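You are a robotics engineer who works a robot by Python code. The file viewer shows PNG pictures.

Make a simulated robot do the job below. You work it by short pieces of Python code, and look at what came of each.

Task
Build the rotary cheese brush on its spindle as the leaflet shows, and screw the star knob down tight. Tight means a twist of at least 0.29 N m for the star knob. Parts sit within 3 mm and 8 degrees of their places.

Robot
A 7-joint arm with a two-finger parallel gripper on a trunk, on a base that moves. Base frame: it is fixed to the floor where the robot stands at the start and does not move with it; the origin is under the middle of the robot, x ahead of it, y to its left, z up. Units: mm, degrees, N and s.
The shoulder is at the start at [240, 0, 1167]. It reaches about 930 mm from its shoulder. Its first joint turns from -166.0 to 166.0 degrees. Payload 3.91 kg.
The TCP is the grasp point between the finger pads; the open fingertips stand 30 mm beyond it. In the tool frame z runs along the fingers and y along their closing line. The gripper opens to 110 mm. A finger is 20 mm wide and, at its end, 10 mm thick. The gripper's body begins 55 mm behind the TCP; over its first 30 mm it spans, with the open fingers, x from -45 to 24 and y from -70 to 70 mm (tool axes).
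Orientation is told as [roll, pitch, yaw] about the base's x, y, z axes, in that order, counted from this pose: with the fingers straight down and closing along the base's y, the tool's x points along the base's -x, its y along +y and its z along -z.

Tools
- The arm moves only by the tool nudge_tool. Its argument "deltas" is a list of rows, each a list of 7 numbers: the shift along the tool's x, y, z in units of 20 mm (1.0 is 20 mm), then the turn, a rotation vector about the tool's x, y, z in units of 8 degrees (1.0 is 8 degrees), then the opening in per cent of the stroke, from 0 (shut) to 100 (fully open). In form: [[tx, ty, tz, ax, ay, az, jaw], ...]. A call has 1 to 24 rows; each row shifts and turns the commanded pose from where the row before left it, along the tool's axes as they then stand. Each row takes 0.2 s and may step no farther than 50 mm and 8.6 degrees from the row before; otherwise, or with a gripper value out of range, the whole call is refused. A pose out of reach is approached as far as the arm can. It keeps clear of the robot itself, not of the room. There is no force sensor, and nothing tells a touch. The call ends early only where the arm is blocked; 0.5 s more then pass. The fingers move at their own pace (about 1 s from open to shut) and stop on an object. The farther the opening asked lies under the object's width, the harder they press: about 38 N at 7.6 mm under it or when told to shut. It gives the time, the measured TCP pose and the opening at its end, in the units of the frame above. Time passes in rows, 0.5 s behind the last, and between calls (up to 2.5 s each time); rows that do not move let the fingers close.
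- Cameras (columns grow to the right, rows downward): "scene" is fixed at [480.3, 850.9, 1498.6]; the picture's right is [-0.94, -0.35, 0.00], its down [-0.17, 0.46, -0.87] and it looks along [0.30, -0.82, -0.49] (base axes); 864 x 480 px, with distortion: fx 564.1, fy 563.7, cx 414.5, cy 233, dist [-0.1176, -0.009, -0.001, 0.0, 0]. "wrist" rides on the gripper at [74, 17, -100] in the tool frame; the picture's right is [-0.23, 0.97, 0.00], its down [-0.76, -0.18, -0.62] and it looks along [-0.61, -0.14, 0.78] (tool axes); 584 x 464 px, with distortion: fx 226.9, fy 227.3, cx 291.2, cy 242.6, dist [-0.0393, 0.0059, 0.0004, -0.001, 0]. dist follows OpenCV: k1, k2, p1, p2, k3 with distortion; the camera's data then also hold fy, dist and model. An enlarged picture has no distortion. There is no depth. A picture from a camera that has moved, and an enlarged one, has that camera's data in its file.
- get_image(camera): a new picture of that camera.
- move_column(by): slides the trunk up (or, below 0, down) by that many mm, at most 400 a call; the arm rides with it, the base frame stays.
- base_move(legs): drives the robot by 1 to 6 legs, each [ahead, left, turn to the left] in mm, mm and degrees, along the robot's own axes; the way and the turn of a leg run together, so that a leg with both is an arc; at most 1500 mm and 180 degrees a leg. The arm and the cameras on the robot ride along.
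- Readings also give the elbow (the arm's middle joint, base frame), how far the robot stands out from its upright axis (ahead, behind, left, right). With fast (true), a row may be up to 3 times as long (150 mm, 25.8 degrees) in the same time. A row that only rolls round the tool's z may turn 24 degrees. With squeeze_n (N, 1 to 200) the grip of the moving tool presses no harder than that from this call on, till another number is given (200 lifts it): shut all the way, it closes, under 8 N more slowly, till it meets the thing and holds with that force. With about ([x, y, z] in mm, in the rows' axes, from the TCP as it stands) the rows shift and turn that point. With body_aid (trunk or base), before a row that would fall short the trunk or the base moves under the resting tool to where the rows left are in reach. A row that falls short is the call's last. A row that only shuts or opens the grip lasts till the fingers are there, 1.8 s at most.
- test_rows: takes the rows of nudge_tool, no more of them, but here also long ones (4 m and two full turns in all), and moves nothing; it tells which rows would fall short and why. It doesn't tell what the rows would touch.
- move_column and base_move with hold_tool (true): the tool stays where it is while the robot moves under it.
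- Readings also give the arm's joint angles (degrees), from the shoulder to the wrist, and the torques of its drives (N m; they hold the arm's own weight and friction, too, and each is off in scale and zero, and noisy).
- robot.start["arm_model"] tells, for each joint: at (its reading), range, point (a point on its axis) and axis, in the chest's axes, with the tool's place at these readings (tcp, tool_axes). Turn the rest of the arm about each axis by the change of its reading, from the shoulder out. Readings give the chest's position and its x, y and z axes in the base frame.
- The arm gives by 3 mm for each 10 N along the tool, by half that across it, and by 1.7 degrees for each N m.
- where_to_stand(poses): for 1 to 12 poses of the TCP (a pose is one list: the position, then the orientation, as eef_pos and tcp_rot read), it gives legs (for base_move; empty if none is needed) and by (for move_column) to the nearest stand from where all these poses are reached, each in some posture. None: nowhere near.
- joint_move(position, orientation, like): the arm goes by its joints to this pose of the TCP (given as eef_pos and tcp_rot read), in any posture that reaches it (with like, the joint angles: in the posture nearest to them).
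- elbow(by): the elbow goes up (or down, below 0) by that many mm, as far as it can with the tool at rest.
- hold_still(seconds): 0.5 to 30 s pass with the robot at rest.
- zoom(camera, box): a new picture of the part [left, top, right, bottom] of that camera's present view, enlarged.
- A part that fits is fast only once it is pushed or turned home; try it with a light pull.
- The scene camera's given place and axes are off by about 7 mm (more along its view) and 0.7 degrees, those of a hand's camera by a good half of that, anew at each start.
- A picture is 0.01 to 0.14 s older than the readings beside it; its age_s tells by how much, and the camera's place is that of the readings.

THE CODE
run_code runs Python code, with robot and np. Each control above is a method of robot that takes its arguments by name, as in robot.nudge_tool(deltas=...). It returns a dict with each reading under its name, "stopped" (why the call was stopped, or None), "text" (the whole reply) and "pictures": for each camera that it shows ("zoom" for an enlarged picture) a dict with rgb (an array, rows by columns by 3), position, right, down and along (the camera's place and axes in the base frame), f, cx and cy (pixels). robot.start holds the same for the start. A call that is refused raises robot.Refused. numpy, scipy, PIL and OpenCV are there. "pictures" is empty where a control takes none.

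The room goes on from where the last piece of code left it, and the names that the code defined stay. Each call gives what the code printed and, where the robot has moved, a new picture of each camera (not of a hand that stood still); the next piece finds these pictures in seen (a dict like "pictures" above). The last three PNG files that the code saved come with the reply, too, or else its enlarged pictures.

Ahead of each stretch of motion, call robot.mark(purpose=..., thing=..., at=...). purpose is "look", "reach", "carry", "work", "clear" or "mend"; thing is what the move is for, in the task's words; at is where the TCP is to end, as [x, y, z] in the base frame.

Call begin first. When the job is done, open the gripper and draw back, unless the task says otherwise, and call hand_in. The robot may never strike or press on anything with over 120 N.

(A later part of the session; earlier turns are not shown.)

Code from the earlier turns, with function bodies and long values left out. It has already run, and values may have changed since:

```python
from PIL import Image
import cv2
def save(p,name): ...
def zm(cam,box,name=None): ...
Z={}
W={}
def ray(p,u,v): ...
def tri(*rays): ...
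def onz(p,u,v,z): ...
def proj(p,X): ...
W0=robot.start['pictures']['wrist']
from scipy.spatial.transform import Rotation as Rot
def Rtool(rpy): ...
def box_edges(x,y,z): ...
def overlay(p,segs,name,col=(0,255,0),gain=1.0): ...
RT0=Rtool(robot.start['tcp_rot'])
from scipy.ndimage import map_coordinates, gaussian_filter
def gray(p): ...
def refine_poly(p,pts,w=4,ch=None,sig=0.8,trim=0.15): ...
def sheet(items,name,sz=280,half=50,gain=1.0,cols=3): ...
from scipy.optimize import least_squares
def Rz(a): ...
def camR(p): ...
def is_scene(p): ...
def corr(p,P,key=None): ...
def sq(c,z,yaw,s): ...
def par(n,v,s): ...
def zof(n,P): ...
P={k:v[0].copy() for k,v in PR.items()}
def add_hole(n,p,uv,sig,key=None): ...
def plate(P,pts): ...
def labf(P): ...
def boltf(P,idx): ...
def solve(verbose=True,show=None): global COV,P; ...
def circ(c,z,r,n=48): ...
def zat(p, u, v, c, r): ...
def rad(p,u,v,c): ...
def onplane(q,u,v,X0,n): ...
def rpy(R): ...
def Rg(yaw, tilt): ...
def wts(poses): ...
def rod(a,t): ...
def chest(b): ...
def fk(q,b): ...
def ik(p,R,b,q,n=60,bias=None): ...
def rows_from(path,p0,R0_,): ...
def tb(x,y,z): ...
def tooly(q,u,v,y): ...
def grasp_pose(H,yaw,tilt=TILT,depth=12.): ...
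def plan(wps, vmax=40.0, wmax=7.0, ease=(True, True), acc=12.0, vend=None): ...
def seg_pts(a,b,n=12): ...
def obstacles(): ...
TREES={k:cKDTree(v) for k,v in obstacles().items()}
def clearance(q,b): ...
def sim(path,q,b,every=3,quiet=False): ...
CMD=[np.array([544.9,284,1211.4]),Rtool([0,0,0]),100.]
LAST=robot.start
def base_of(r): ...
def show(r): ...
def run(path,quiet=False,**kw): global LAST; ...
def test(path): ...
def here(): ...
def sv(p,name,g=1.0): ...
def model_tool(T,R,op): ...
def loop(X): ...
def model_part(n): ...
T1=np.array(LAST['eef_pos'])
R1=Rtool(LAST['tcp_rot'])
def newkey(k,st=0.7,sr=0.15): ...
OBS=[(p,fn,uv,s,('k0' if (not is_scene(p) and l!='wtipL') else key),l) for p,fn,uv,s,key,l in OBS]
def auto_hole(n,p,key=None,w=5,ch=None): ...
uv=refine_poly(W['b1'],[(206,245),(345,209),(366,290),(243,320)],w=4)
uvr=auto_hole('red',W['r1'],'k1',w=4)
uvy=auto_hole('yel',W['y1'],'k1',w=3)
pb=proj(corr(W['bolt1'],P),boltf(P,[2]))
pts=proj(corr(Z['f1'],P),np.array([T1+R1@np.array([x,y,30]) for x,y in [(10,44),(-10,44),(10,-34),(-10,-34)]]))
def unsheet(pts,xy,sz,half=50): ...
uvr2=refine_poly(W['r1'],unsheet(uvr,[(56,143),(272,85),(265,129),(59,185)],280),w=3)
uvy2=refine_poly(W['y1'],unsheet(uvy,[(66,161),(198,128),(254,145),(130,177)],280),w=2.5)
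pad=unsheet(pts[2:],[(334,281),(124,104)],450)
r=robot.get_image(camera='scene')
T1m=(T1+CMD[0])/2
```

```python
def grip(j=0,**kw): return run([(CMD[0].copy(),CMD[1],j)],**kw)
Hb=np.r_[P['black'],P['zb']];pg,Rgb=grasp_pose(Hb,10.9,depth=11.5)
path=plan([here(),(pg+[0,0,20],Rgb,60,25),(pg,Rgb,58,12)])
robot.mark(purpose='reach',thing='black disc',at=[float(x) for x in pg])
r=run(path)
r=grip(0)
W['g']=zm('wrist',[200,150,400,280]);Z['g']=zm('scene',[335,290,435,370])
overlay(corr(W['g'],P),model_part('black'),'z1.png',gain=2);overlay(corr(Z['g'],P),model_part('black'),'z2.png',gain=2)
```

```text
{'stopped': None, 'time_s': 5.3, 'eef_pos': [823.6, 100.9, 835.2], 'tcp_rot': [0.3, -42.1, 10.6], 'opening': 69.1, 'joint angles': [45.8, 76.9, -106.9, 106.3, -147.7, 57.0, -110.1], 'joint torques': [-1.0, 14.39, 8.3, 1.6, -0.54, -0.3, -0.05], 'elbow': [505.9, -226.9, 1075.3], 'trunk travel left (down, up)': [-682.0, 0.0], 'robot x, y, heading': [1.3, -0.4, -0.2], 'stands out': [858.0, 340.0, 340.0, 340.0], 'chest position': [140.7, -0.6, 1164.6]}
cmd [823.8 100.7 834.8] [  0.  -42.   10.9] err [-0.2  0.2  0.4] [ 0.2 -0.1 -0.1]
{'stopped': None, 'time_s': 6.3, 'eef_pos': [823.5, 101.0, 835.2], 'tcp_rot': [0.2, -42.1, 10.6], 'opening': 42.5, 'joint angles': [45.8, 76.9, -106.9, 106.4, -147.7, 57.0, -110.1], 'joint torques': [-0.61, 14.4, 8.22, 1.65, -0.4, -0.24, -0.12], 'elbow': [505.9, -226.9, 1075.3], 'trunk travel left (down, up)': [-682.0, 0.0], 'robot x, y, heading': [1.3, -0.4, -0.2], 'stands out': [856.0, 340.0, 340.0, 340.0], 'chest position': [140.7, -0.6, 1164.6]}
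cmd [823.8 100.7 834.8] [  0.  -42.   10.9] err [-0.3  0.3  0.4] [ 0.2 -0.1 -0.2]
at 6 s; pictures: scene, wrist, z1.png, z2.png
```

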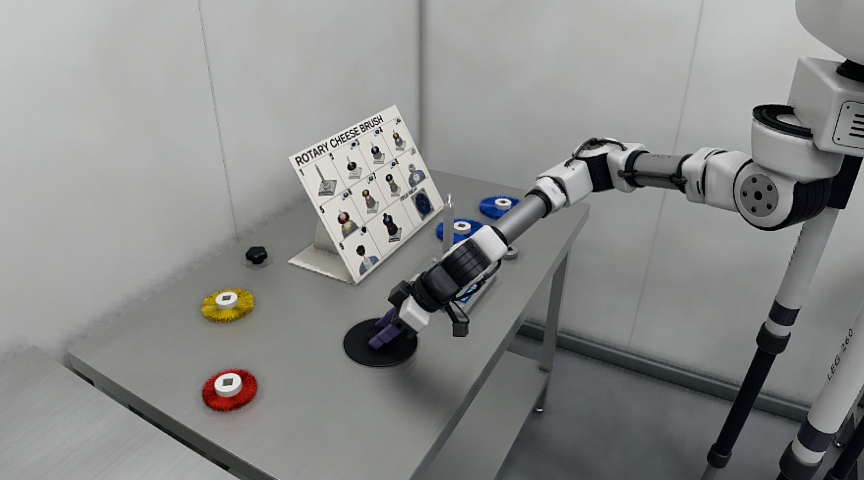

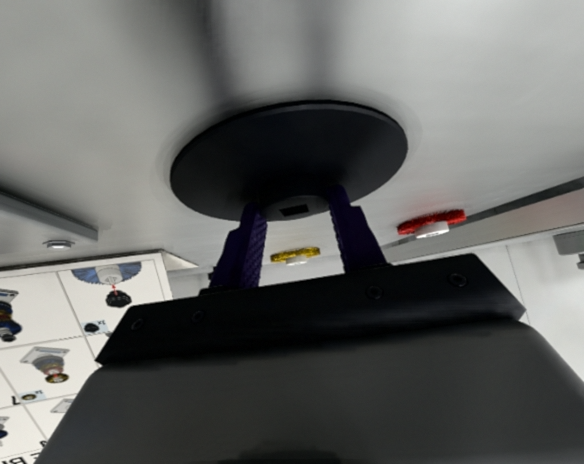

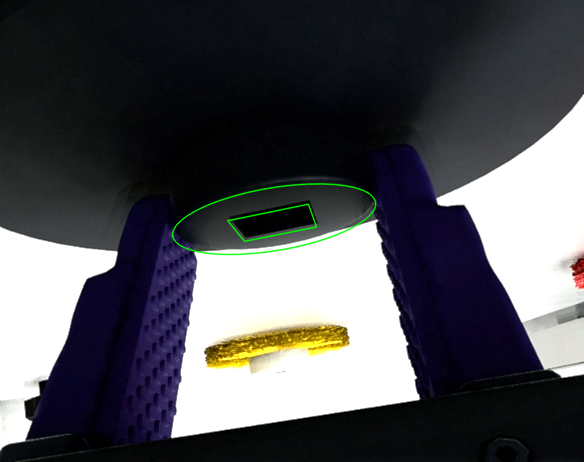

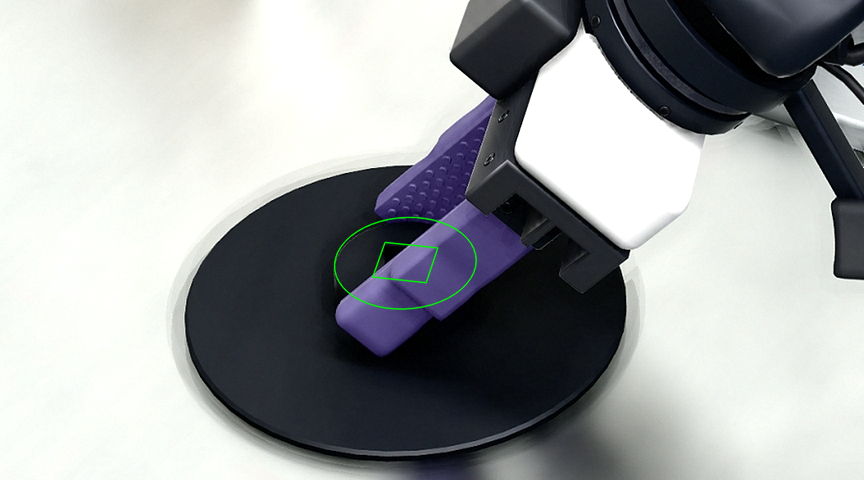

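```python
HOLEBOX=[262,185,328,235]
def hold_info(H,yawhole):
    # part pose in the tool frame
    return CMD[1].T@(np.array(H)-CMD[0]),CMD[1].T@Rz(yawhole)
def tool_for(Hw,yawhole,G):
    R=Rz(yawhole)@G[1].T;return np.array(Hw,float)-R@G[0],R
G=hold_info(Hb,P['black_y'][0])
W['gh0']=zm('wrist',HOLEBOX)
SP=P['sp'].copy();SY=-9.1
def wp(H,y,j=0,v=None):
    p,R=tool_for(H,y,G);return (p,R,j) if v is None else (p,R,j,v)
hov=np.r_[SP,1018+18+10]
path=plan([here(),wp(Hb+[0,0,45],10.9,0,25),wp([818,55,1005],3),wp([785,-60,1056],-7),wp(hov,SY,0,25)],vmax=36)
print(len(path));sim(path,LAST['joint angles'],base_of(LAST),quiet=True)
for p,R,j in path:
    H=p+R@G[0];print(H,round(np.linalg.norm(H[:2]-SP)-69,1),round(H[2]-18-1018,1))
test(path)
```

```text
14
worst {'leaf': 296, 'spindle': 157, 'table': 144}
[836.2 103.1 825.9] 150.6 -210.1
[836.2 103.1 845.9] 150.6 -190.1
[836.1 102.9 870.9] 150.4 -165.1
[834.4  98.5 903.6] 145.7 -132.4
[830.8  89.5 937.4] 136.0 -98.6
[825.9  76.6 969.8] 122.3 -66.2
[819.5  59.1 999.8] 103.7 -36.2
[ 811.1   33.8 1023.1] 77.1 -12.9
[ 802.1    3.7 1039.9] 45.7 3.9
[ 793.1  -28.7 1051.5] 12.1 15.5
[ 785.4  -58.5 1056. ] -18.7 20.0
[ 779.9  -82.4 1053.5] -43.2 17.5
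[ 776.2 -100.6 1048.5] -61.7 12.5
[ 774.8 -107.7 1046. ] -69.0 10.0
test: every row is in reach
at 6 s; pictures: scene, wrist, 063_zoom.png
```

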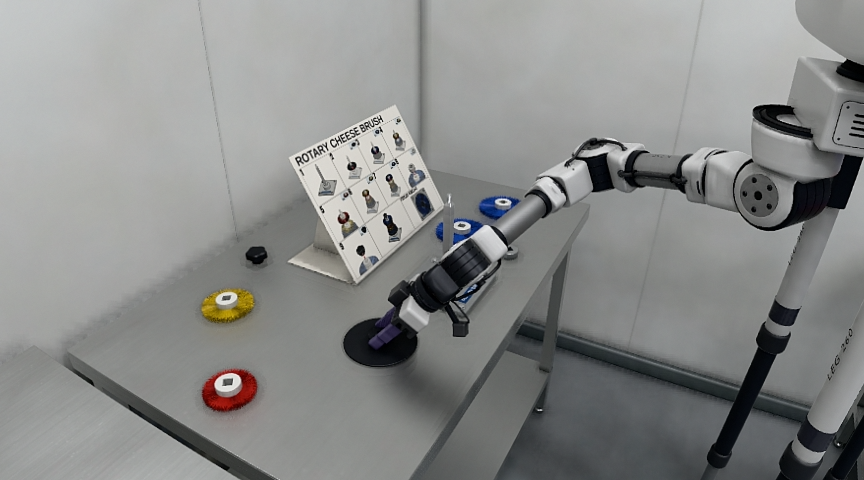

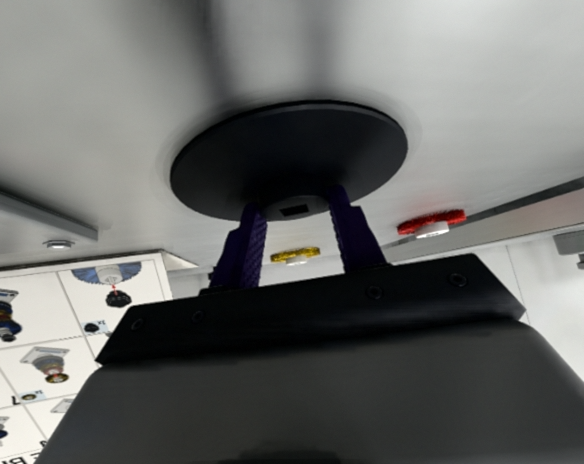

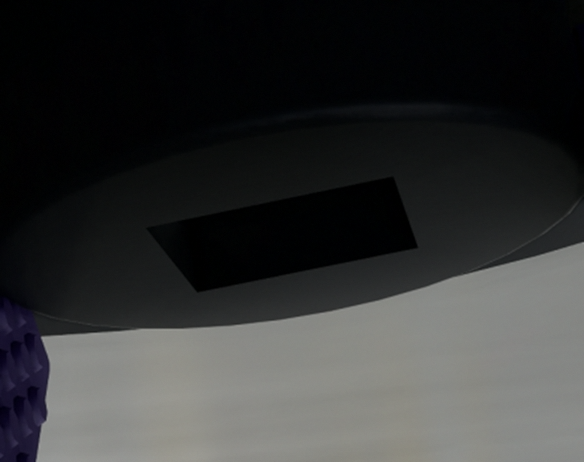

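```python
path=plan([here(),wp(Hb+[0,0,45],10.9,0,25),wp([820,60,1010],3),wp([787,-55,1060],-7),wp(hov,SY,0,25)],vmax=36)
robot.mark(purpose='carry',thing='black disc',at=[float(x) for x in tool_for(np.r_[SP,868],SY,G)[0]])
r=run(path)
W['gh1']=zm('wrist',HOLEBOX);Z['h']=zm('scene',[400,140,500,225]);W['h']=zm('wrist',[200,10,380,150])
def model_spindle():
    s=[]
    a=sq(P['sp'],P['zsh'][0],P['syaw'][0],16);b=sq(P['sp'],P['zsq'][0],P['syaw'][0],16)
    return loop(a)+loop(b)+list(zip(a,b))+circ(P['sp'],P['ztop'][0],4,16)+circ(P['sp'],P['zsh'][0],20)
def model_held(r=None,rad=None,zoff=-14):
    H=CMD[0]+CMD[1]@G[0];Rp=CMD[1]@G[1]
    s=loop(sq([0,0],0,0,17))+circ([0,0],0,22)+(circ([0,0],zoff,rad) if rad else [])
    return [(H+Rp@a,H+Rp@b) for a,b in s]
overlay(corr(Z['h'],P),model_spindle()+model_held(rad=69),'z1.png',gain=1.8);overlay(corr(W['h'],P),model_spindle()+model_held(rad=69),'z2.png',gain=1.5)
Image.fromarray(np.clip(np.hstack([W['gh0']['rgb'],W['gh1']['rgb']])*3.,0,255).astype(np.uint8)).save('z3.png')
```

```text
{'stopped': None, 'time_s': 9.6, 'eef_pos': [762.3, -105.7, 1062.6], 'tcp_rot': [-0.2, -41.9, -8.7], 'opening': 42.5, 'joint angles': [74.7, 93.8, -84.2, 124.2, -120.7, 71.9, -115.9], 'joint torques': [-0.09, 12.8, 7.97, -0.15, -0.85, -0.39, -0.12], 'elbow': [368.6, -337.6, 1193.1], 'trunk travel left (down, up)': [-682.0, 0.0], 'robot x, y, heading': [1.3, -0.4, -0.2], 'stands out': [794.0, 340.0, 340.0, 405.0], 'chest position': [139.6, -0.7, 1166.6]}
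cmd [ 762.3 -105.7 1063.5] [ -0.  -42.   -9.1] err [-0.   0.  -0.9] [-0.1  0.1  0.3]
at 10 s; pictures: scene, wrist, z1.png, z2.png, z3.png
```

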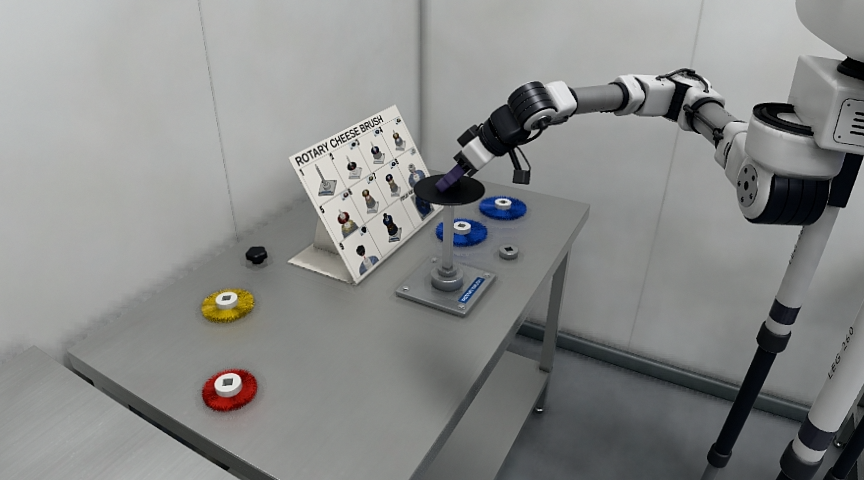

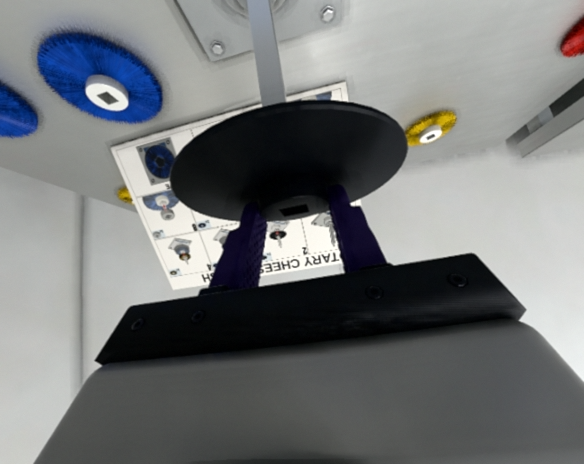

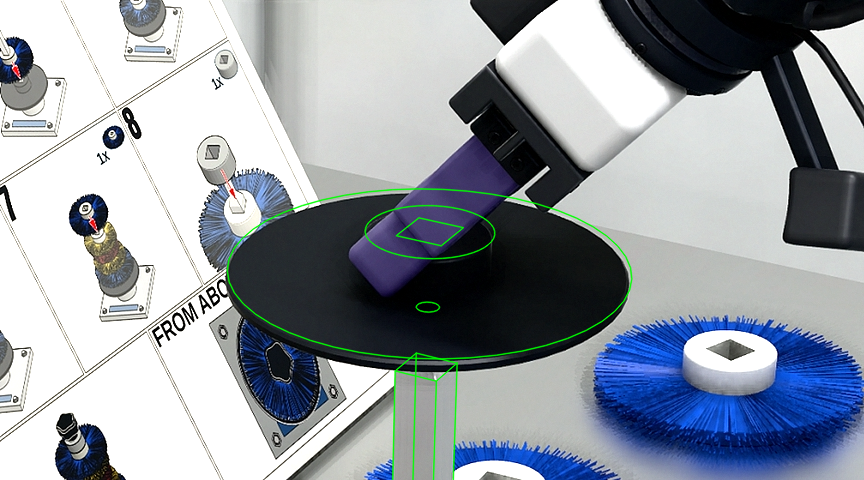

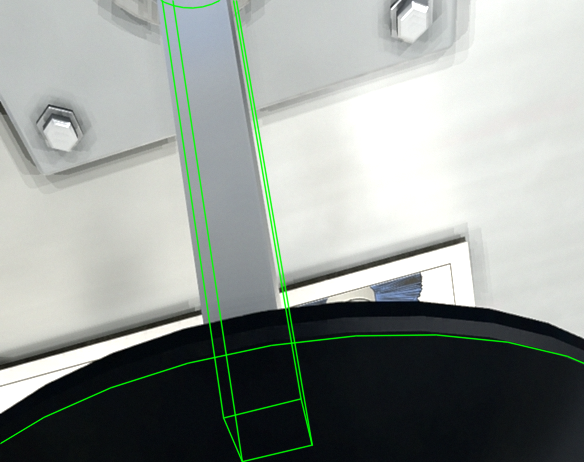

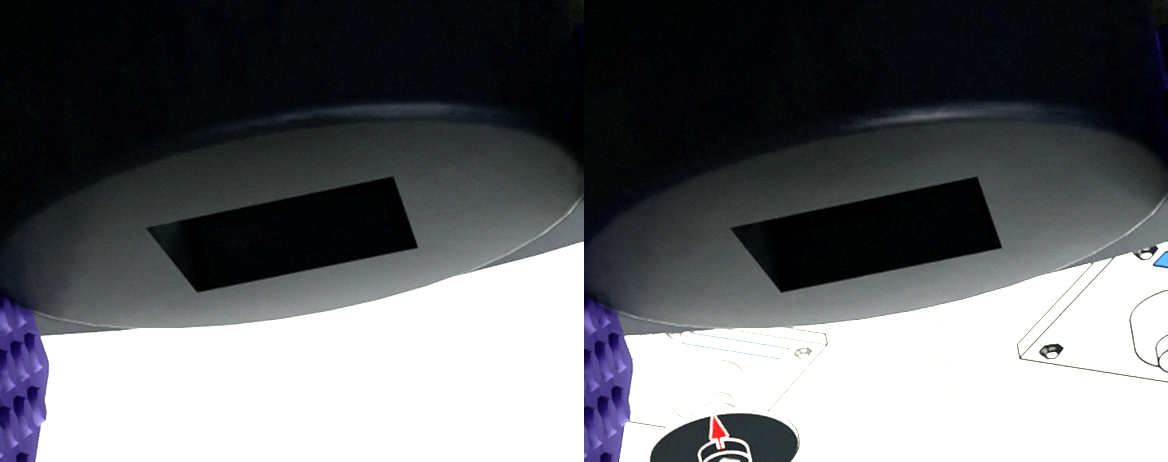

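```python
newkey('k2')
W['a2']=zm('wrist',[75,68,140,120]);W['y2b']=zm('wrist',[405,112,455,152]);W['bo2']=zm('wrist',[195,25,245,68]);W['bo3']=zm('wrist',[300,0,355,40]);W['y2v']=zm('wrist',[100,175,150,215])
def auto_hole2(n,p,key,thr=0.6):
    # find the dark square inside the light hub, then refine
    g=proj(corr(p,P,key),sq(P[n],zof(n,P),P[n+'_y'][0],P['hole'][0]))
    im=gaussian_filter(gray(p),1.0);best=None
    m=np.zeros(im.shape,np.uint8);cv2.fillConvexPoly(m,np.round(g).astype(np.int32),1)
    ring=cv2.dilate(m,np.ones((9,9),np.uint8))-m
    k=m/m.sum()-ring/ring.sum();ys,xs=np.nonzero(k);k=k[ys.min():ys.max()+1,xs.min():xs.max()+1].astype(np.float32)
    s=cv2.matchTemplate(im.astype(np.float32),k,cv2.TM_CCORR)
    x0,y0=xs.min(),ys.min();R_=60;sub=s[max(0,y0-R_):y0+R_,max(0,x0-R_):x0+R_];iy,ix=np.unravel_index(sub.argmin(),sub.shape)
    g=g+[ix+max(0,x0-R_)-x0,iy+max(0,y0-R_)-y0]
    return refine_poly(p,g,w=3.5)
ua=auto_hole2('blueA',W['a2'],'k2');uy=auto_hole2('yel',W['y2b'],'k2')
pb3=proj(corr(W['bo2'],P),boltf(P,[3]));pb2=proj(corr(W['bo3'],P),boltf(P,[2]));print(pb3,pb2)
sheet([(W['a2'],ua),(W['y2b'],uy),(W['bo2'],pb3),(W['bo3'],pb2)],'z1.png',cols=4,half=100)
sv(W['y2v'],'z2.png')
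```

```text
[[272.8 256.8]] [[313.  169.5]]
at 10 s; pictures: z1.png, z2.png
```

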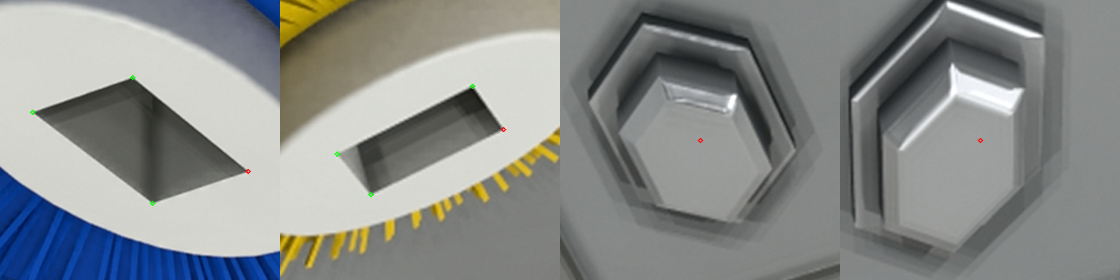

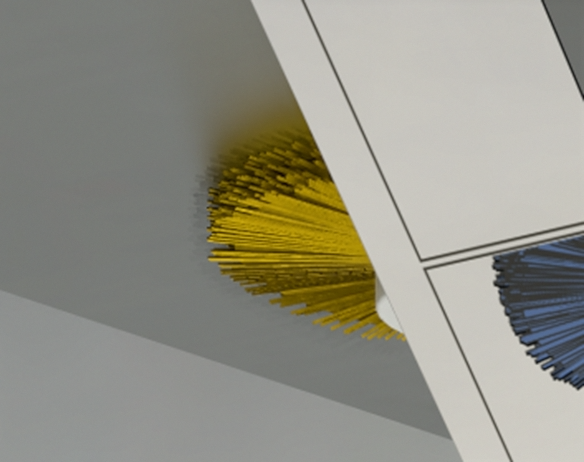

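```python
add_hole('blueA',W['a2'],ua,1.2,'k2');add_hole('yel',W['y2b'],uy,1.2,'k2')
OBS.append((W['bo2'],lambda P:boltf(P,[3]),unsheet(pb3,[(141,159)],280,100),3,'k2','bolt'))
OBS.append((W['bo3'],lambda P:boltf(P,[2]),unsheet(pb2,[(115,171)],280,100),3,'k2','bolt'))
def edge_pts(p,a,b,w=5,n=12,ch=None):
    g=gaussian_filter(gray(p) if ch is None else ch,0.8);a,b=np.array(a,float),np.array(b,float);t=(b-a)/np.linalg.norm(b-a);nn=np.array([-t[1],t[0]])
    off=np.arange(-w,w+.01,.25);out=[]
    for s in np.linspace(0,1,n):
        Pp=(a+s*(b-a))[None,None]+off[None,:,None]*nn+np.arange(-3,4)[:,None,None]*t
        v=map_coordinates(g,[Pp[...,1],Pp[...,0]],order=3,mode='nearest').mean(0);d=abs(np.gradient(v));out.append(a+s*(b-a)+off[d.argmax()]*nn)
    return np.array(out)
def add_vedge(p,pts,ci,key,sig,lab):
    def fn(Q):
        X=np.array([sq(Q['sp'],z,Q['syaw'][0],Q['shaft'][0])[ci] for z in (860,990)]);a,b=proj(corr(p,Q,key),X);t=(b-a)/np.linalg.norm(b-a)
        return (pts-a)@np.array([-t[1],t[0]])
    OBS.append((None,fn,None,sig,key,lab));return fn
eL=edge_pts(W['h'],(180,150),(203,310),n=4);eR=edge_pts(W['h'],(254,125),(278,295),n=4);print(eL,eR)
fL=add_vedge(W['h'],eL,2,'k2',1.0,'eL');fR=add_vedge(W['h'],eR,0,'k2',1.0,'eR');print(fL(P),fR(P))
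solve(show=['sp','syaw','pyaw','wc_t','wc_r','k2_t','k2_r','zr','blueA','blueA_y','yel','shaft','hole','ztop','zsh']);print(fL(P),fR(P))
def fit_held(p,uv,H0,y0,key=None,tiltsig=0.5,pos_sig=(2,2,2)):
    q=corr(p,P,key);g=proj(q,sq(H0[:2],H0[2],y0,P['hole'][0]));idx=[np.argmin(np.linalg.norm(g-g.mean(0)+uv.mean(0)-u,axis=1)) for u in uv]
    def res(x):
        X=sq([0,0],0,y0+x[3],P['hole'][0])[idx]@Rot.from_rotvec(np.radians([x[4],x[5],0])).as_matrix().T+H0+x[:3]
        return np.r_[(proj(q,X)-uv).ravel()/0.7,x[:3]/np.array(pos_sig),x[3]/10,x[4:]/tiltsig]
    s=least_squares(res,np.zeros(6));return s.x,np.sqrt(np.diag(np.linalg.inv(s.jac.T@s.jac))),s.cost
uh=refine_poly(W['gh1'],[(147,228),(393,177),(417,247),(197,292)],w=4)
np.set_printoptions(precision=2)
print('held offset from hover target',fit_held(W['gh1'],uh,np.r_[P['sp'],1046],P['pyaw'][0],'k2'))
print(fit_held(W['gh1'],uh,np.r_[P['sp'],1046],P['pyaw'][0],'k2',tiltsig=5))
```

```text
[[178.  150.3]
 [185.7 203.6]
 [193.4 257. ]
 [200.8 310.3]] [[251.  125.4]
 [260.3 181.9]
 [269.8 238.4]
 [275.  295.4]]
[6.1 6.3 6.5 6.9] [ 6.   6.3  6.5 10.8]
wc_t [-2.52, 0.4, -0.84] +- [0.77, 0.71, 0.8]
wc_r [-0.05, -0.01, -0.23] +- [0.1, 0.13, 0.1]
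zr [822.55] +- [0.98]
hole [16.94] +- [0.05]
yel [1170.57, 116.85] +- [1.19, 1.19]
blueA [812.23, -341.47] +- [1.17, 1.42]
sp [775.8, -110.19] +- [0.75, 0.97]
pyaw [-8.93] +- [0.13]
syaw [-9.44] +- [0.7]
zsh [848.89] +- [0.85]
ztop [1016.82] +- [0.73]
shaft [15.9] +- [0.16]
blueA_y [-7.64] +- [0.35]
k2_t [-0.52, 0.61, 0.56] +- [0.55, 0.59, 0.56]
k2_r [-0.11, -0.07, 0.04] +- [0.1, 0.1, 0.09]
cost 28.729173333492774 [('black', 0.2), ('red', 0.1), ('yel', 0.2), ('blueA', 0.2), ('blueB', 0.1), ('collar', 0.1), ('black', 0.5), ('blueA', 0.4), ('blueB', 0.2), ('collar', 0.5), ('label', 0.2), ('label', 0.2), ('bolts', 0.6), ('bolts', 2.4), ('shaftfoot', 1.2), ('shafttop', 1.6), ('studtop', 0.9), ('tipL', 3.0), ('tipR', 3.4), ('wtipL', 5.1), ('black', 0.3), ('red', 0.3), ('yel', 0.4), ('bolt', 0.9), ('pad1', 0.5), ('blueA', 0.4), ('yel', 0.3), ('bolt', 3.6), ('bolt', 1.0)]
[ 0.2  0.  -0.1  0. ] [-0.8 -0.8 -1.   3. ]
held offset from hover target (array([-0.61,  2.32, -1.85,  0.38, -0.33,  0.09]), array([0.37, 0.1 , 0.12, 0.17, 0.17, 0.17]), np.float64(1.4629215376744595))
(array([-0.61,  2.32, -1.85,  0.37, -0.38,  0.1 ]), array([0.37, 0.1 , 0.13, 0.17, 0.18, 0.18]), np.float64(1.197256807185665))
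at 10 s; pictures: none, as the robot has not moved
```

```python
OBS.pop();fR=add_vedge(W['h'],eR[:3],0,'k2',1.0,'eR');solve(show=['sp','syaw','zsh'])
off=fit_held(W['gh1'],uh,np.r_[P['sp'],1046],P['pyaw'][0],'k2')[0];print(off)
AIM=np.r_[SP-off[:2]];AIMY=SY-off[3];print(AIM,AIMY)
path=plan([here(),wp(np.r_[AIM,1038],AIMY,0,10),wp(np.r_[AIM,1000],AIMY,0,9)])
r=run(path)
W['gh2']=zm('wrist',HOLEBOX);Z['h']=zm('scene',[400,150,500,235],'z1.png')
Image.fromarray(np.clip(np.hstack([W['gh1']['rgb'],W['gh2']['rgb']])*3.,0,255).astype(np.uint8)).save('z3.png')
```

```text
sp [775.72, -110.0] +- [0.75, 0.97]
syaw [-9.04] +- [0.7]
zsh [848.94] +- [0.85]
cost 22.586513834582547 [('black', 0.2), ('red', 0.1), ('yel', 0.2), ('blueA', 0.2), ('blueB', 0.1), ('collar', 0.1), ('black', 0.5), ('blueA', 0.5), ('blueB', 0.2), ('collar', 0.6), ('label', 0.2), ('label', 0.3), ('bolts', 0.6), ('bolts', 2.4), ('shaftfoot', 1.3), ('shafttop', 1.3), ('studtop', 0.7), ('tipL', 3.0), ('tipR', 3.3), ('wtipL', 4.9), ('black', 0.3), ('red', 0.3), ('yel', 0.3), ('bolt', 0.8), ('pad1', 0.5), ('blueA', 0.4), ('yel', 0.2), ('bolt', 3.8), ('bolt', 1.0)]
[-0.58  2.09 -1.84  0.4  -0.29  0.1 ]
[ 775.38 -109.81] -9.501572770815818
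{'stopped': None, 'time_s': 11.1, 'eef_pos': [764.0, -108.1, 1016.7], 'tcp_rot': [-0.1, -42.0, -9.3], 'opening': 42.5, 'joint angles': [74.7, 91.2, -88.9, 124.6, -126.2, 70.3, -114.0], 'joint torques': [-0.46, 13.15, 8.01, -0.01, -0.8, -0.55, -0.06], 'elbow': [370.3, -339.2, 1165.7], 'trunk travel left (down, up)': [-682.0, 0.0], 'robot x, y, heading': [1.3, -0.4, -0.2], 'stands out': [795.0, 340.0, 340.0, 405.0], 'chest position': [140.6, -0.1, 1159.2]}
cmd [ 762.92 -107.72 1017.49] [ -0.   -42.    -9.52] err [ 1.08 -0.38 -0.79] [-0.07  0.01  0.15]
at 11 s; pictures: scene, wrist, z1.png, z3.png
```

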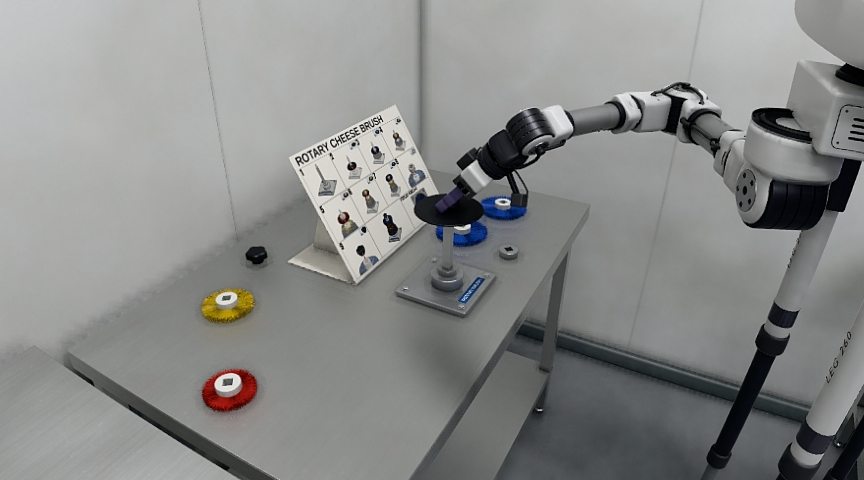

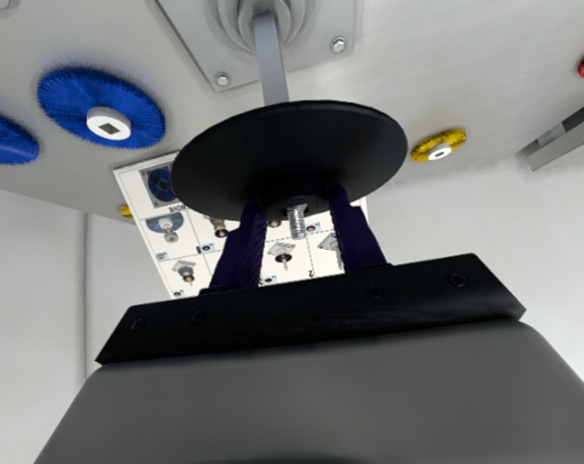

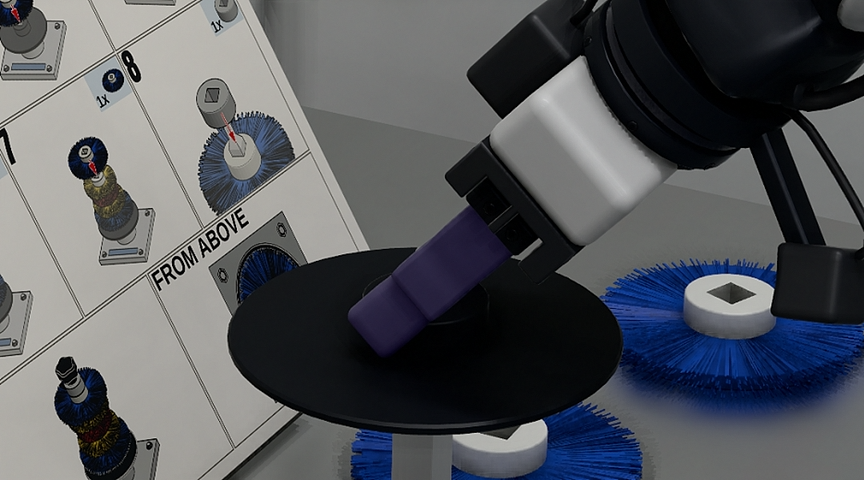

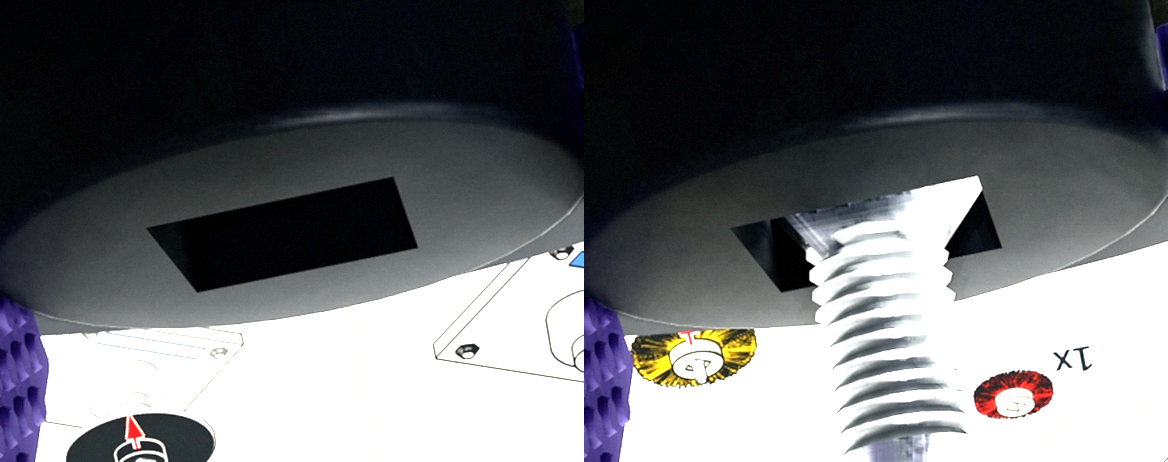

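```python
AIM=AIM+[0.3,0.3]
path=plan([here(),wp(np.r_[AIM,880],AIMY,0,24),wp(np.r_[AIM,868.6],AIMY,0,8)])
r=run(path)
W['gh3']=zm('wrist',HOLEBOX);Z['h']=zm('scene',[395,195,515,305],'z1.png')
Image.fromarray(np.clip(np.hstack([W['gh2']['rgb'],W['gh3']['rgb']])*2.5,0,255).astype(np.uint8)).save('z3.png')
```

```text
{'stopped': None, 'time_s': 12.9, 'eef_pos': [762.7, -107.9, 885.3], 'tcp_rot': [-0.2, -42.0, -9.4], 'opening': 42.5, 'joint angles': [74.0, 81.5, -104.7, 121.2, -144.8, 63.6, -108.9], 'joint torques': [-0.82, 13.52, 8.36, 1.4, -0.74, -0.46, -0.12], 'elbow': [372.5, -331.2, 1095.9], 'trunk travel left (down, up)': [-682.0, 0.0], 'robot x, y, heading': [1.3, -0.4, -0.2], 'stands out': [795.0, 340.0, 340.0, 401.0], 'chest position': [140.4, -0.1, 1159.2]}
cmd [ 763.22 -107.42  886.09] [ -0.   -42.    -9.52] err [-0.52 -0.48 -0.79] [-0.15  0.02 -0.01]
at 13 s; pictures: scene, wrist, z1.png, z3.png
```

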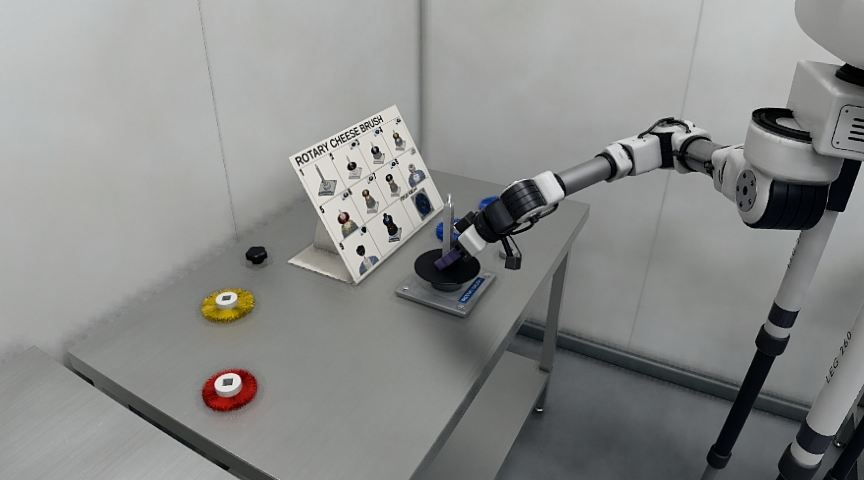

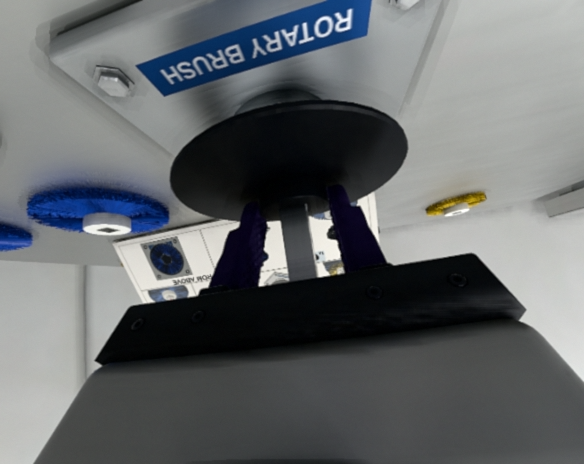

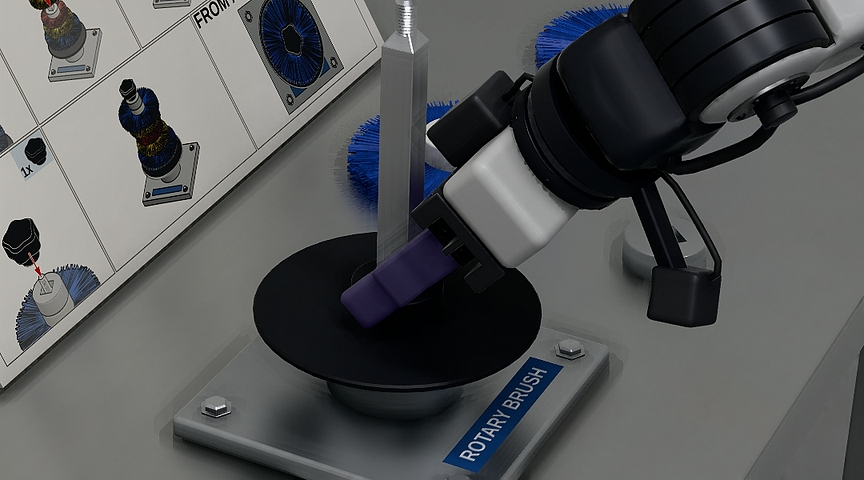

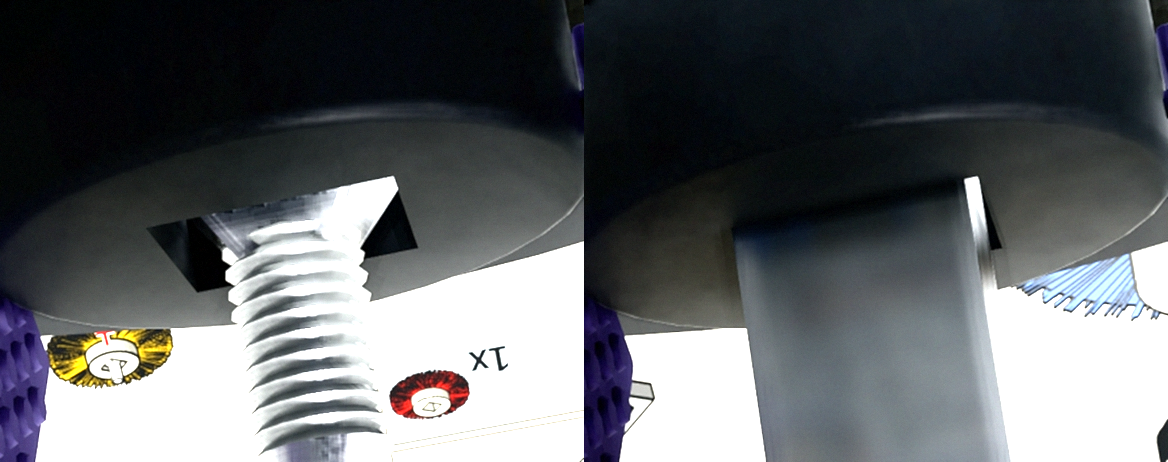

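```python
W['lab3']=zm('wrist',[80,0,400,130])
def release_path(j=58,back=65,up=30):
    p,R=CMD[0].copy(),CMD[1];h=R[:,2].copy();h[2]=0;h/=np.linalg.norm(h)
    return p,R,h
Ha=np.r_[P['blueA'],823.0];pa,Ra=grasp_pose(Ha,-7.6,depth=11.5)
p,R,h=release_path()
robot.mark(purpose='clear',thing='black disc',at=[float(x) for x in p-h*60+[0,0,35]])
r=grip(58,quiet=True);print(r['opening'])
path=plan([here(),(p-h*25+[0,0,14],R,58,20),(p-h*62+[0,-10,35],R,58),(np.array([712,-215,920.]),Ra,58),(pa+[-22,12,50],Ra,58),(pa+[-2,0,16],Ra,58,22),(pa,Ra,58,10)],vmax=36)
sim(path,LAST['joint angles'],base_of(LAST),quiet=True)
def hand_pts(p,R,j):
    hh=j*1.1/2+3
    L=[(x,y,z) for x in (-10,10) for y in (hh,hh+12,-hh,-hh-12) for z in (30,10,-10,-30)]
    L+=[(x,y,z) for x in (-26,26) for y in (-60,-30,0,30,60) for z in (-53,-75,-100)]+[(-46,y,z) for y in (-20,0,20) for z in (-60,-100)]
    L+=[(x,y,z) for x,z in [(62,-110),(86,-90),(80,-135),(105,-115)] for y in (0,35)]
    return p+np.array(L,float)@R.T
def spindle_gap(path):
    out=[]
    for p,R,j in path:
        X=hand_pts(p,R,j);m=X[:,2]<1022
        out.append(round(np.linalg.norm(X[m,:2]-P['sp'],axis=1).min()) if m.any() else 999)
    return out
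print(len(path),spindle_gap(path))
if test(path):
    robot.mark(purpose='reach',thing='blue brush ring',at=[float(x) for x in pa])
    r=run(path)
    W['g']=zm('wrist',[200,150,400,280]);overlay(corr(W['g'],P),model_part('blueA'),'z1.png')
    Z['s']=zm('scene',[395,195,515,305]);overlay(corr(Z['s'],P),model_spindle()+circ(P['sp'],P['zsh'][0]+18,22)+circ(P['sp'],P['zsh'][0]+4,69),'z2.png',gain=1.8)
```

```text
63.7
worst {'leaf': 241, 'spindle': 111, 'table': 141}
15 [26, 35, 43, 45, 36, 50, 78, 103, 122, 143, 157, 163, 164, 164, 164]
test: every row is in reach
{'stopped': None, 'time_s': 17.0, 'eef_pos': [799.9, -340.8, 841.5], 'tcp_rot': [-0.1, -42.1, -7.5], 'opening': 63.7, 'joint angles': [81.2, 88.3, -111.4, 91.3, -117.2, 30.5, -144.2], 'joint torques': [-0.69, 15.39, 7.03, 0.04, -0.11, -0.53, -0.07], 'elbow': [329.7, -349.3, 1125.4], 'trunk travel left (down, up)': [-682.0, 0.0], 'robot x, y, heading': [1.3, -0.4, -0.2], 'stands out': [832.0, 340.0, 340.0, 418.0], 'chest position': [139.7, 0.6, 1149.3]}
cmd [ 799.44 -339.27  840.49] [  0.  -42.   -7.6] err [ 0.46 -1.53  1.01] [-0.09 -0.09  0.03]
at 17 s; pictures: scene, wrist, z1.png, z2.png
```

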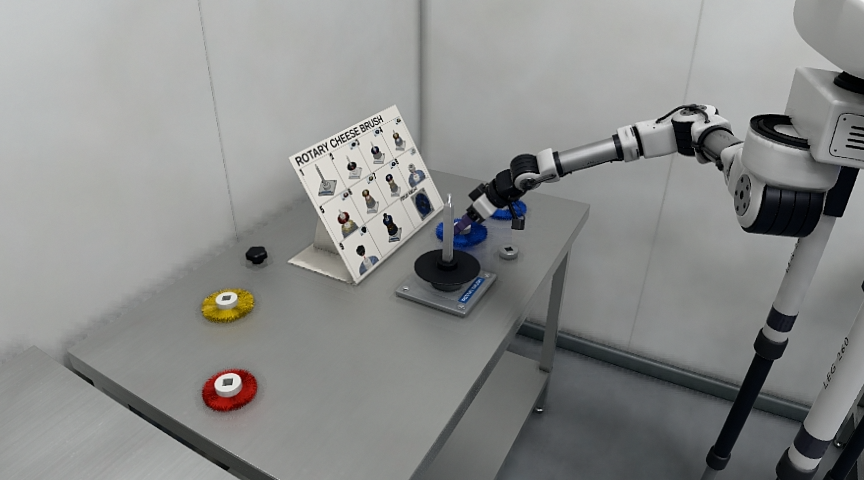

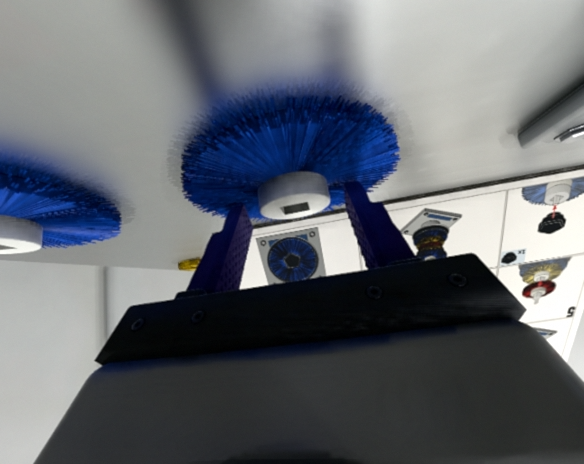

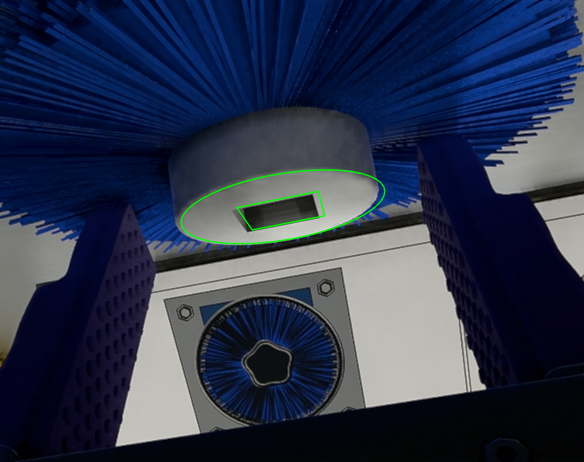

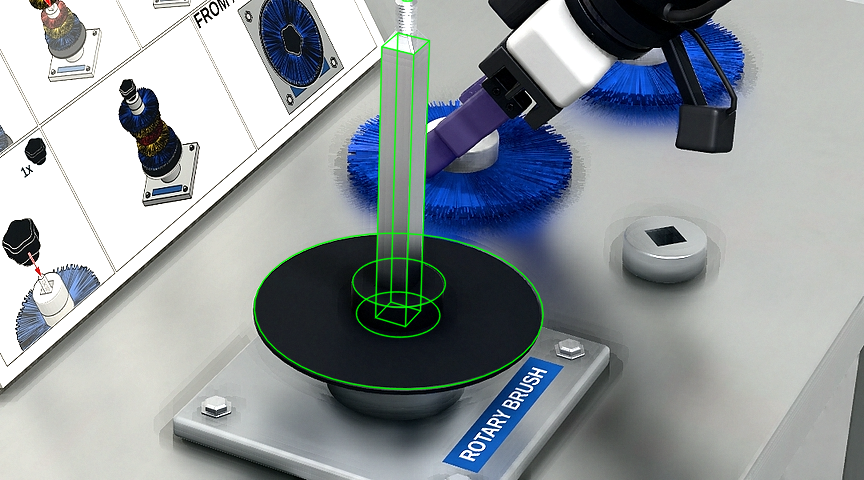

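```python
Gblack=G;Tal=tool_for(np.r_[AIM,868.6],AIMY,G)
W['y2c']=zm('wrist',[165,245,215,285])
r=grip(0)
RCT=Rot.from_matrix([RT0.T@camR(W0),R1.T@camR(W['b1']),Rg(-9.1+0.3,42).T@camR(W['gh1'])]).mean().as_matrix()
def toolcam(p):
    q=dict(p);q['position']=np.array([73.3,16.8,-100.6]);q['right'],q['down'],q['along']=RCT.T
    R=RCT;t=q['position']+R@P['wc_t'];R=R@Rot.from_rotvec(np.radians(P['wc_r'])).as_matrix()
    q['position']=t;q['right'],q['down'],q['along']=R.T;return q
def fit_G(p,uv,G0,tiltsig=1.0,psig=(2,2,2)):
    q=toolcam(p);S=sq([0,0],0,0,16.94);g=proj(q,G0[0]+S@G0[1].T)
    idx=[np.argmin(np.linalg.norm(g-g.mean(0)+uv.mean(0)-u,axis=1)) for u in uv]
    def mk(x): return G0[0]+G0[1]@x[:3],G0[1]@Rot.from_rotvec(np.radians(x[3:])).as_matrix()
    def res(x):
        t,R=mk(x);return np.r_[(proj(q,t+S[idx]@R.T)-uv).ravel()/0.7,x[:3]/np.array(psig),x[3:5]/tiltsig,x[5]/10]
    s=least_squares(res,np.zeros(6));print('in-hand offset',s.x,'+-',np.sqrt(np.diag(np.linalg.inv(s.jac.T@s.jac))),'cost',round(s.cost,1));return mk(s.x)
def find_hole(p,G0,R_=70):
    g=proj(toolcam(p),G0[0]+sq([0,0],0,0,16.94)@G0[1].T)
    im=gaussian_filter(gray(p),1.0)
    m=np.zeros(im.shape,np.uint8);cv2.fillConvexPoly(m,np.round(g).astype(np.int32),1)
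    ring=cv2.dilate(m,np.ones((13,13),np.uint8))-m
    k=m/m.sum()-ring/ring.sum();ys,xs=np.nonzero(k);k=k[ys.min():ys.max()+1,xs.min():xs.max()+1].astype(np.float32)
    s=cv2.matchTemplate(im.astype(np.float32),k,cv2.TM_CCORR)
    x0,y0=xs.min(),ys.min();sub=s[max(0,y0-R_):y0+R_,max(0,x0-R_):x0+R_];iy,ix=np.unravel_index(sub.argmin(),sub.shape)
    g=g+[ix+max(0,x0-R_)-x0,iy+max(0,y0-R_)-y0]
    return refine_poly(p,refine_poly(p,g,w=9),w=4)
Gb=fit_G(W['gh1'],uh,Gblack)
SPC=(Tal[0]+Tal[1]@Gb[0]);Rsp=Tal[1]@Gb[1];print('spindle in commanded terms',SPC,Rot.from_matrix(Rsp).as_euler('xyz',degrees=True))
G0=hold_info(Ha,-7.6);W['gh0']=zm('wrist',HOLEBOX);u0=find_hole(W['gh0'],G0);G=fit_G(W['gh0'],u0,G0)
sheet([(W['gh0'],u0)],'z1.png',cols=1,sz=500);sv(W['y2c'],'z2.png',1.5)
```

```text
{'stopped': None, 'time_s': 18.3, 'eef_pos': [799.6, -340.7, 841.7], 'tcp_rot': [0.1, -42.3, -7.7], 'opening': 42.6, 'joint angles': [81.3, 88.2, -111.3, 91.4, -117.5, 30.3, -144.0], 'joint torques': [-1.49, 15.53, 5.69, -0.59, 0.1, 0.04, -0.18], 'elbow': [325.2, -348.6, 1125.2], 'trunk travel left (down, up)': [-664.0, 18.0], 'robot x, y, heading': [1.3, -0.4, -0.2], 'stands out': [830.0, 340.0, 340.0, 418.0], 'chest position': [139.5, 0.7, 1149.3]}
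cmd [ 799.44 -339.27  840.49] [  0.  -42.   -7.6] err [ 0.16 -1.43  1.21] [ 0.03 -0.31 -0.03]
in-hand offset [-0.27 -0.42 -0.46 -0.23  0.14  0.27] +- [0.38 0.05 0.13 0.18 0.18 0.17] cost 0.1
spindle in commanded terms [ 775.35 -109.88  868.14] [-0.23  0.14 -9.23]
in-hand offset [-0.89 -0.46 -1.45 -0.33  0.49 -0.17] +- [0.38 0.05 0.13 0.18 0.18 0.17] cost 0.6
at 18 s; pictures: scene, wrist, z1.png, z2.png
```

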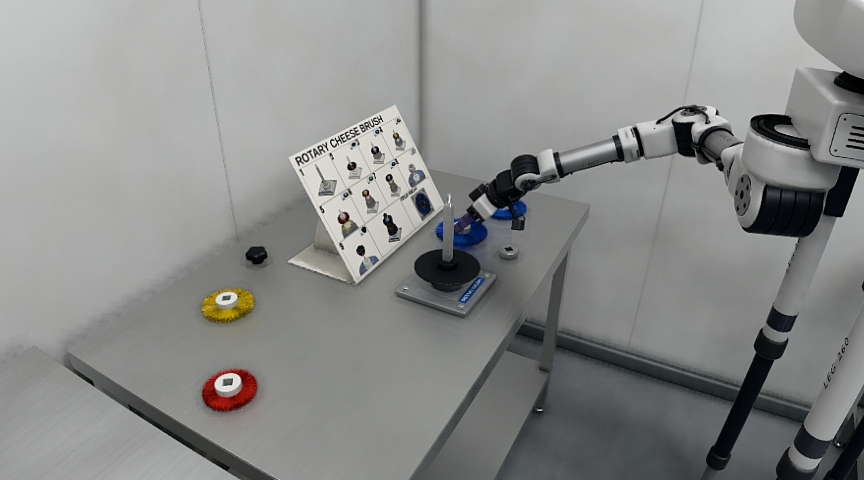

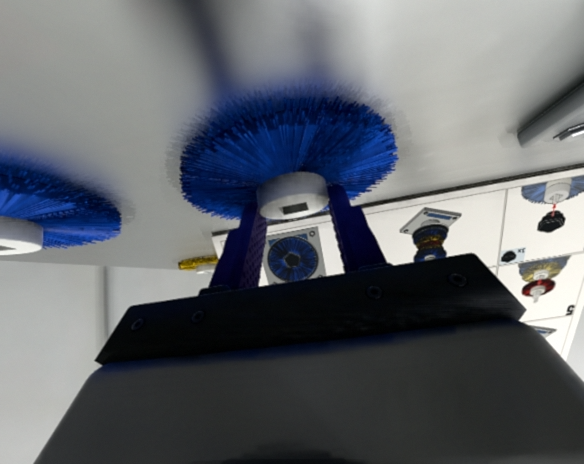

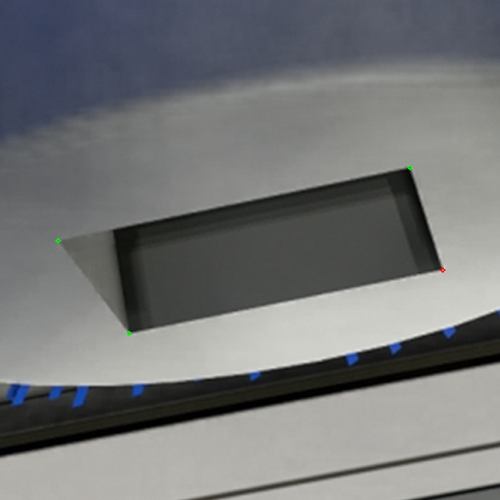

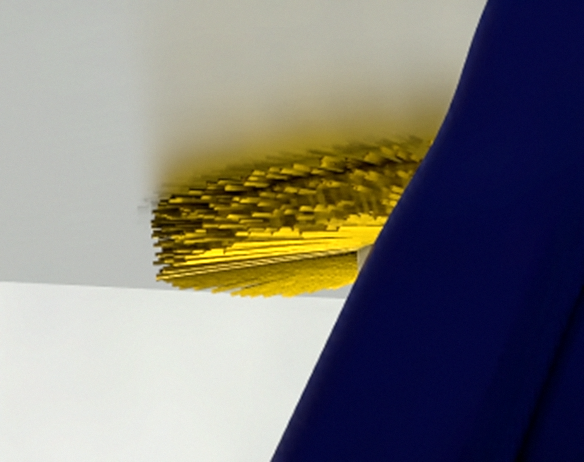

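```python
W['y2d']=zm('wrist',[170,243,225,285])
def level(G,Rtool_now):
    Rw=Rtool_now@G[1];y=np.degrees(np.arctan2(Rw[1,0],Rw[0,0]));return G[0],Rtool_now.T@Rz(y)
G=level(G,CMD[1]);AIM=SPC[:2].copy();AIMY=-9.2
H0=CMD[0]+CMD[1]@G[0];y0=np.degrees(np.arctan2(*(CMD[1]@G[1])[1::-1,0]));print(H0,y0)
def part_gap(path,rad,hgt=24):
    out=[]
    for p,R,j in path:
        H=p+R@G[0];a=np.linalg.norm(H[:2]-P['sp'])-rad;b=H[2]-hgt-1018
        X=np.array([c[0] for c in circ(H[:2],H[2]-hgt,rad,24)]);out.append((round(max(a,b)),round(TREES['leaf'].query(X)[0].min())))
    return out
path=plan([here(),wp(H0+[0,0,45],y0,0,25),wp([798,-295,1015],-8),wp([782,-165,1066],-9),wp(np.r_[AIM,1050],AIMY,0,25)],vmax=36)
sim(path,LAST['joint angles'],base_of(LAST),quiet=True);print(part_gap(path,64))
if test(path):
    robot.mark(purpose='carry',thing='blue brush ring',at=[float(x) for x in tool_for(np.r_[AIM,892],AIMY,G)[0]])
    r=run(path)
    W['gh1']=zm('wrist',HOLEBOX);u1=find_hole(W['gh1'],G);print(u1-u0);fit_G(W['gh1'],u1,G)
    Z['h']=zm('scene',[400,140,500,225]);W['h']=zm('wrist',[200,10,380,150])
    overlay(corr(Z['h'],P),model_spindle()+model_held(rad=64),'z1.png',gain=1.3);overlay(corr(W['h'],P),model_spindle(),'z2.png')
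sv(W['y2d'],'z3.png',1.3)
```

```text
[ 811.03 -341.27  821.55] -7.768493304189829
worst {'leaf': 245, 'spindle': 183, 'table': 149}
[(170, 34), (170, 40), (170, 53), (166, 70), (158, 90), (146, 110), (131, 131), (106, 151), (76, 167), (44, 181), (23, 193), (24, 200), (18, 203), (11, 204), (8, 204)]
test: every row is in reach
{'stopped': None, 'time_s': 21.7, 'eef_pos': [763.5, -107.5, 1068.6], 'tcp_rot': [0.0, -41.9, -8.9], 'opening': 42.6, 'joint angles': [75.5, 108.0, -89.2, 123.3, -113.6, 60.6, -110.9], 'joint torques': [-0.82, 12.71, 8.09, -1.88, -0.61, -0.43, -0.12], 'elbow': [362.2, -323.6, 1269.8], 'trunk travel left (down, up)': [-672.0, 10.0], 'robot x, y, heading': [1.3, -0.4, -0.2], 'stands out': [796.0, 340.0, 340.0, 399.0], 'chest position': [139.7, -0.1, 1157.6]}
cmd [ 763.82 -107.59 1068.94] [  0.   -42.    -9.03] err [-0.32  0.09 -0.34] [0.02 0.1  0.13]
[[-0.06 -0.24]
 [ 0.06 -0.08]
 [ 0.   -0.12]
 [-0.1  -0.3 ]]
in-hand offset [-0.03  0.   -0.   -0.32  0.54 -0.02] +- [0.38 0.05 0.13 0.18 0.18 0.17] cost 0.2
at 22 s; pictures: scene, wrist, z1.png, z2.png, z3.png
```

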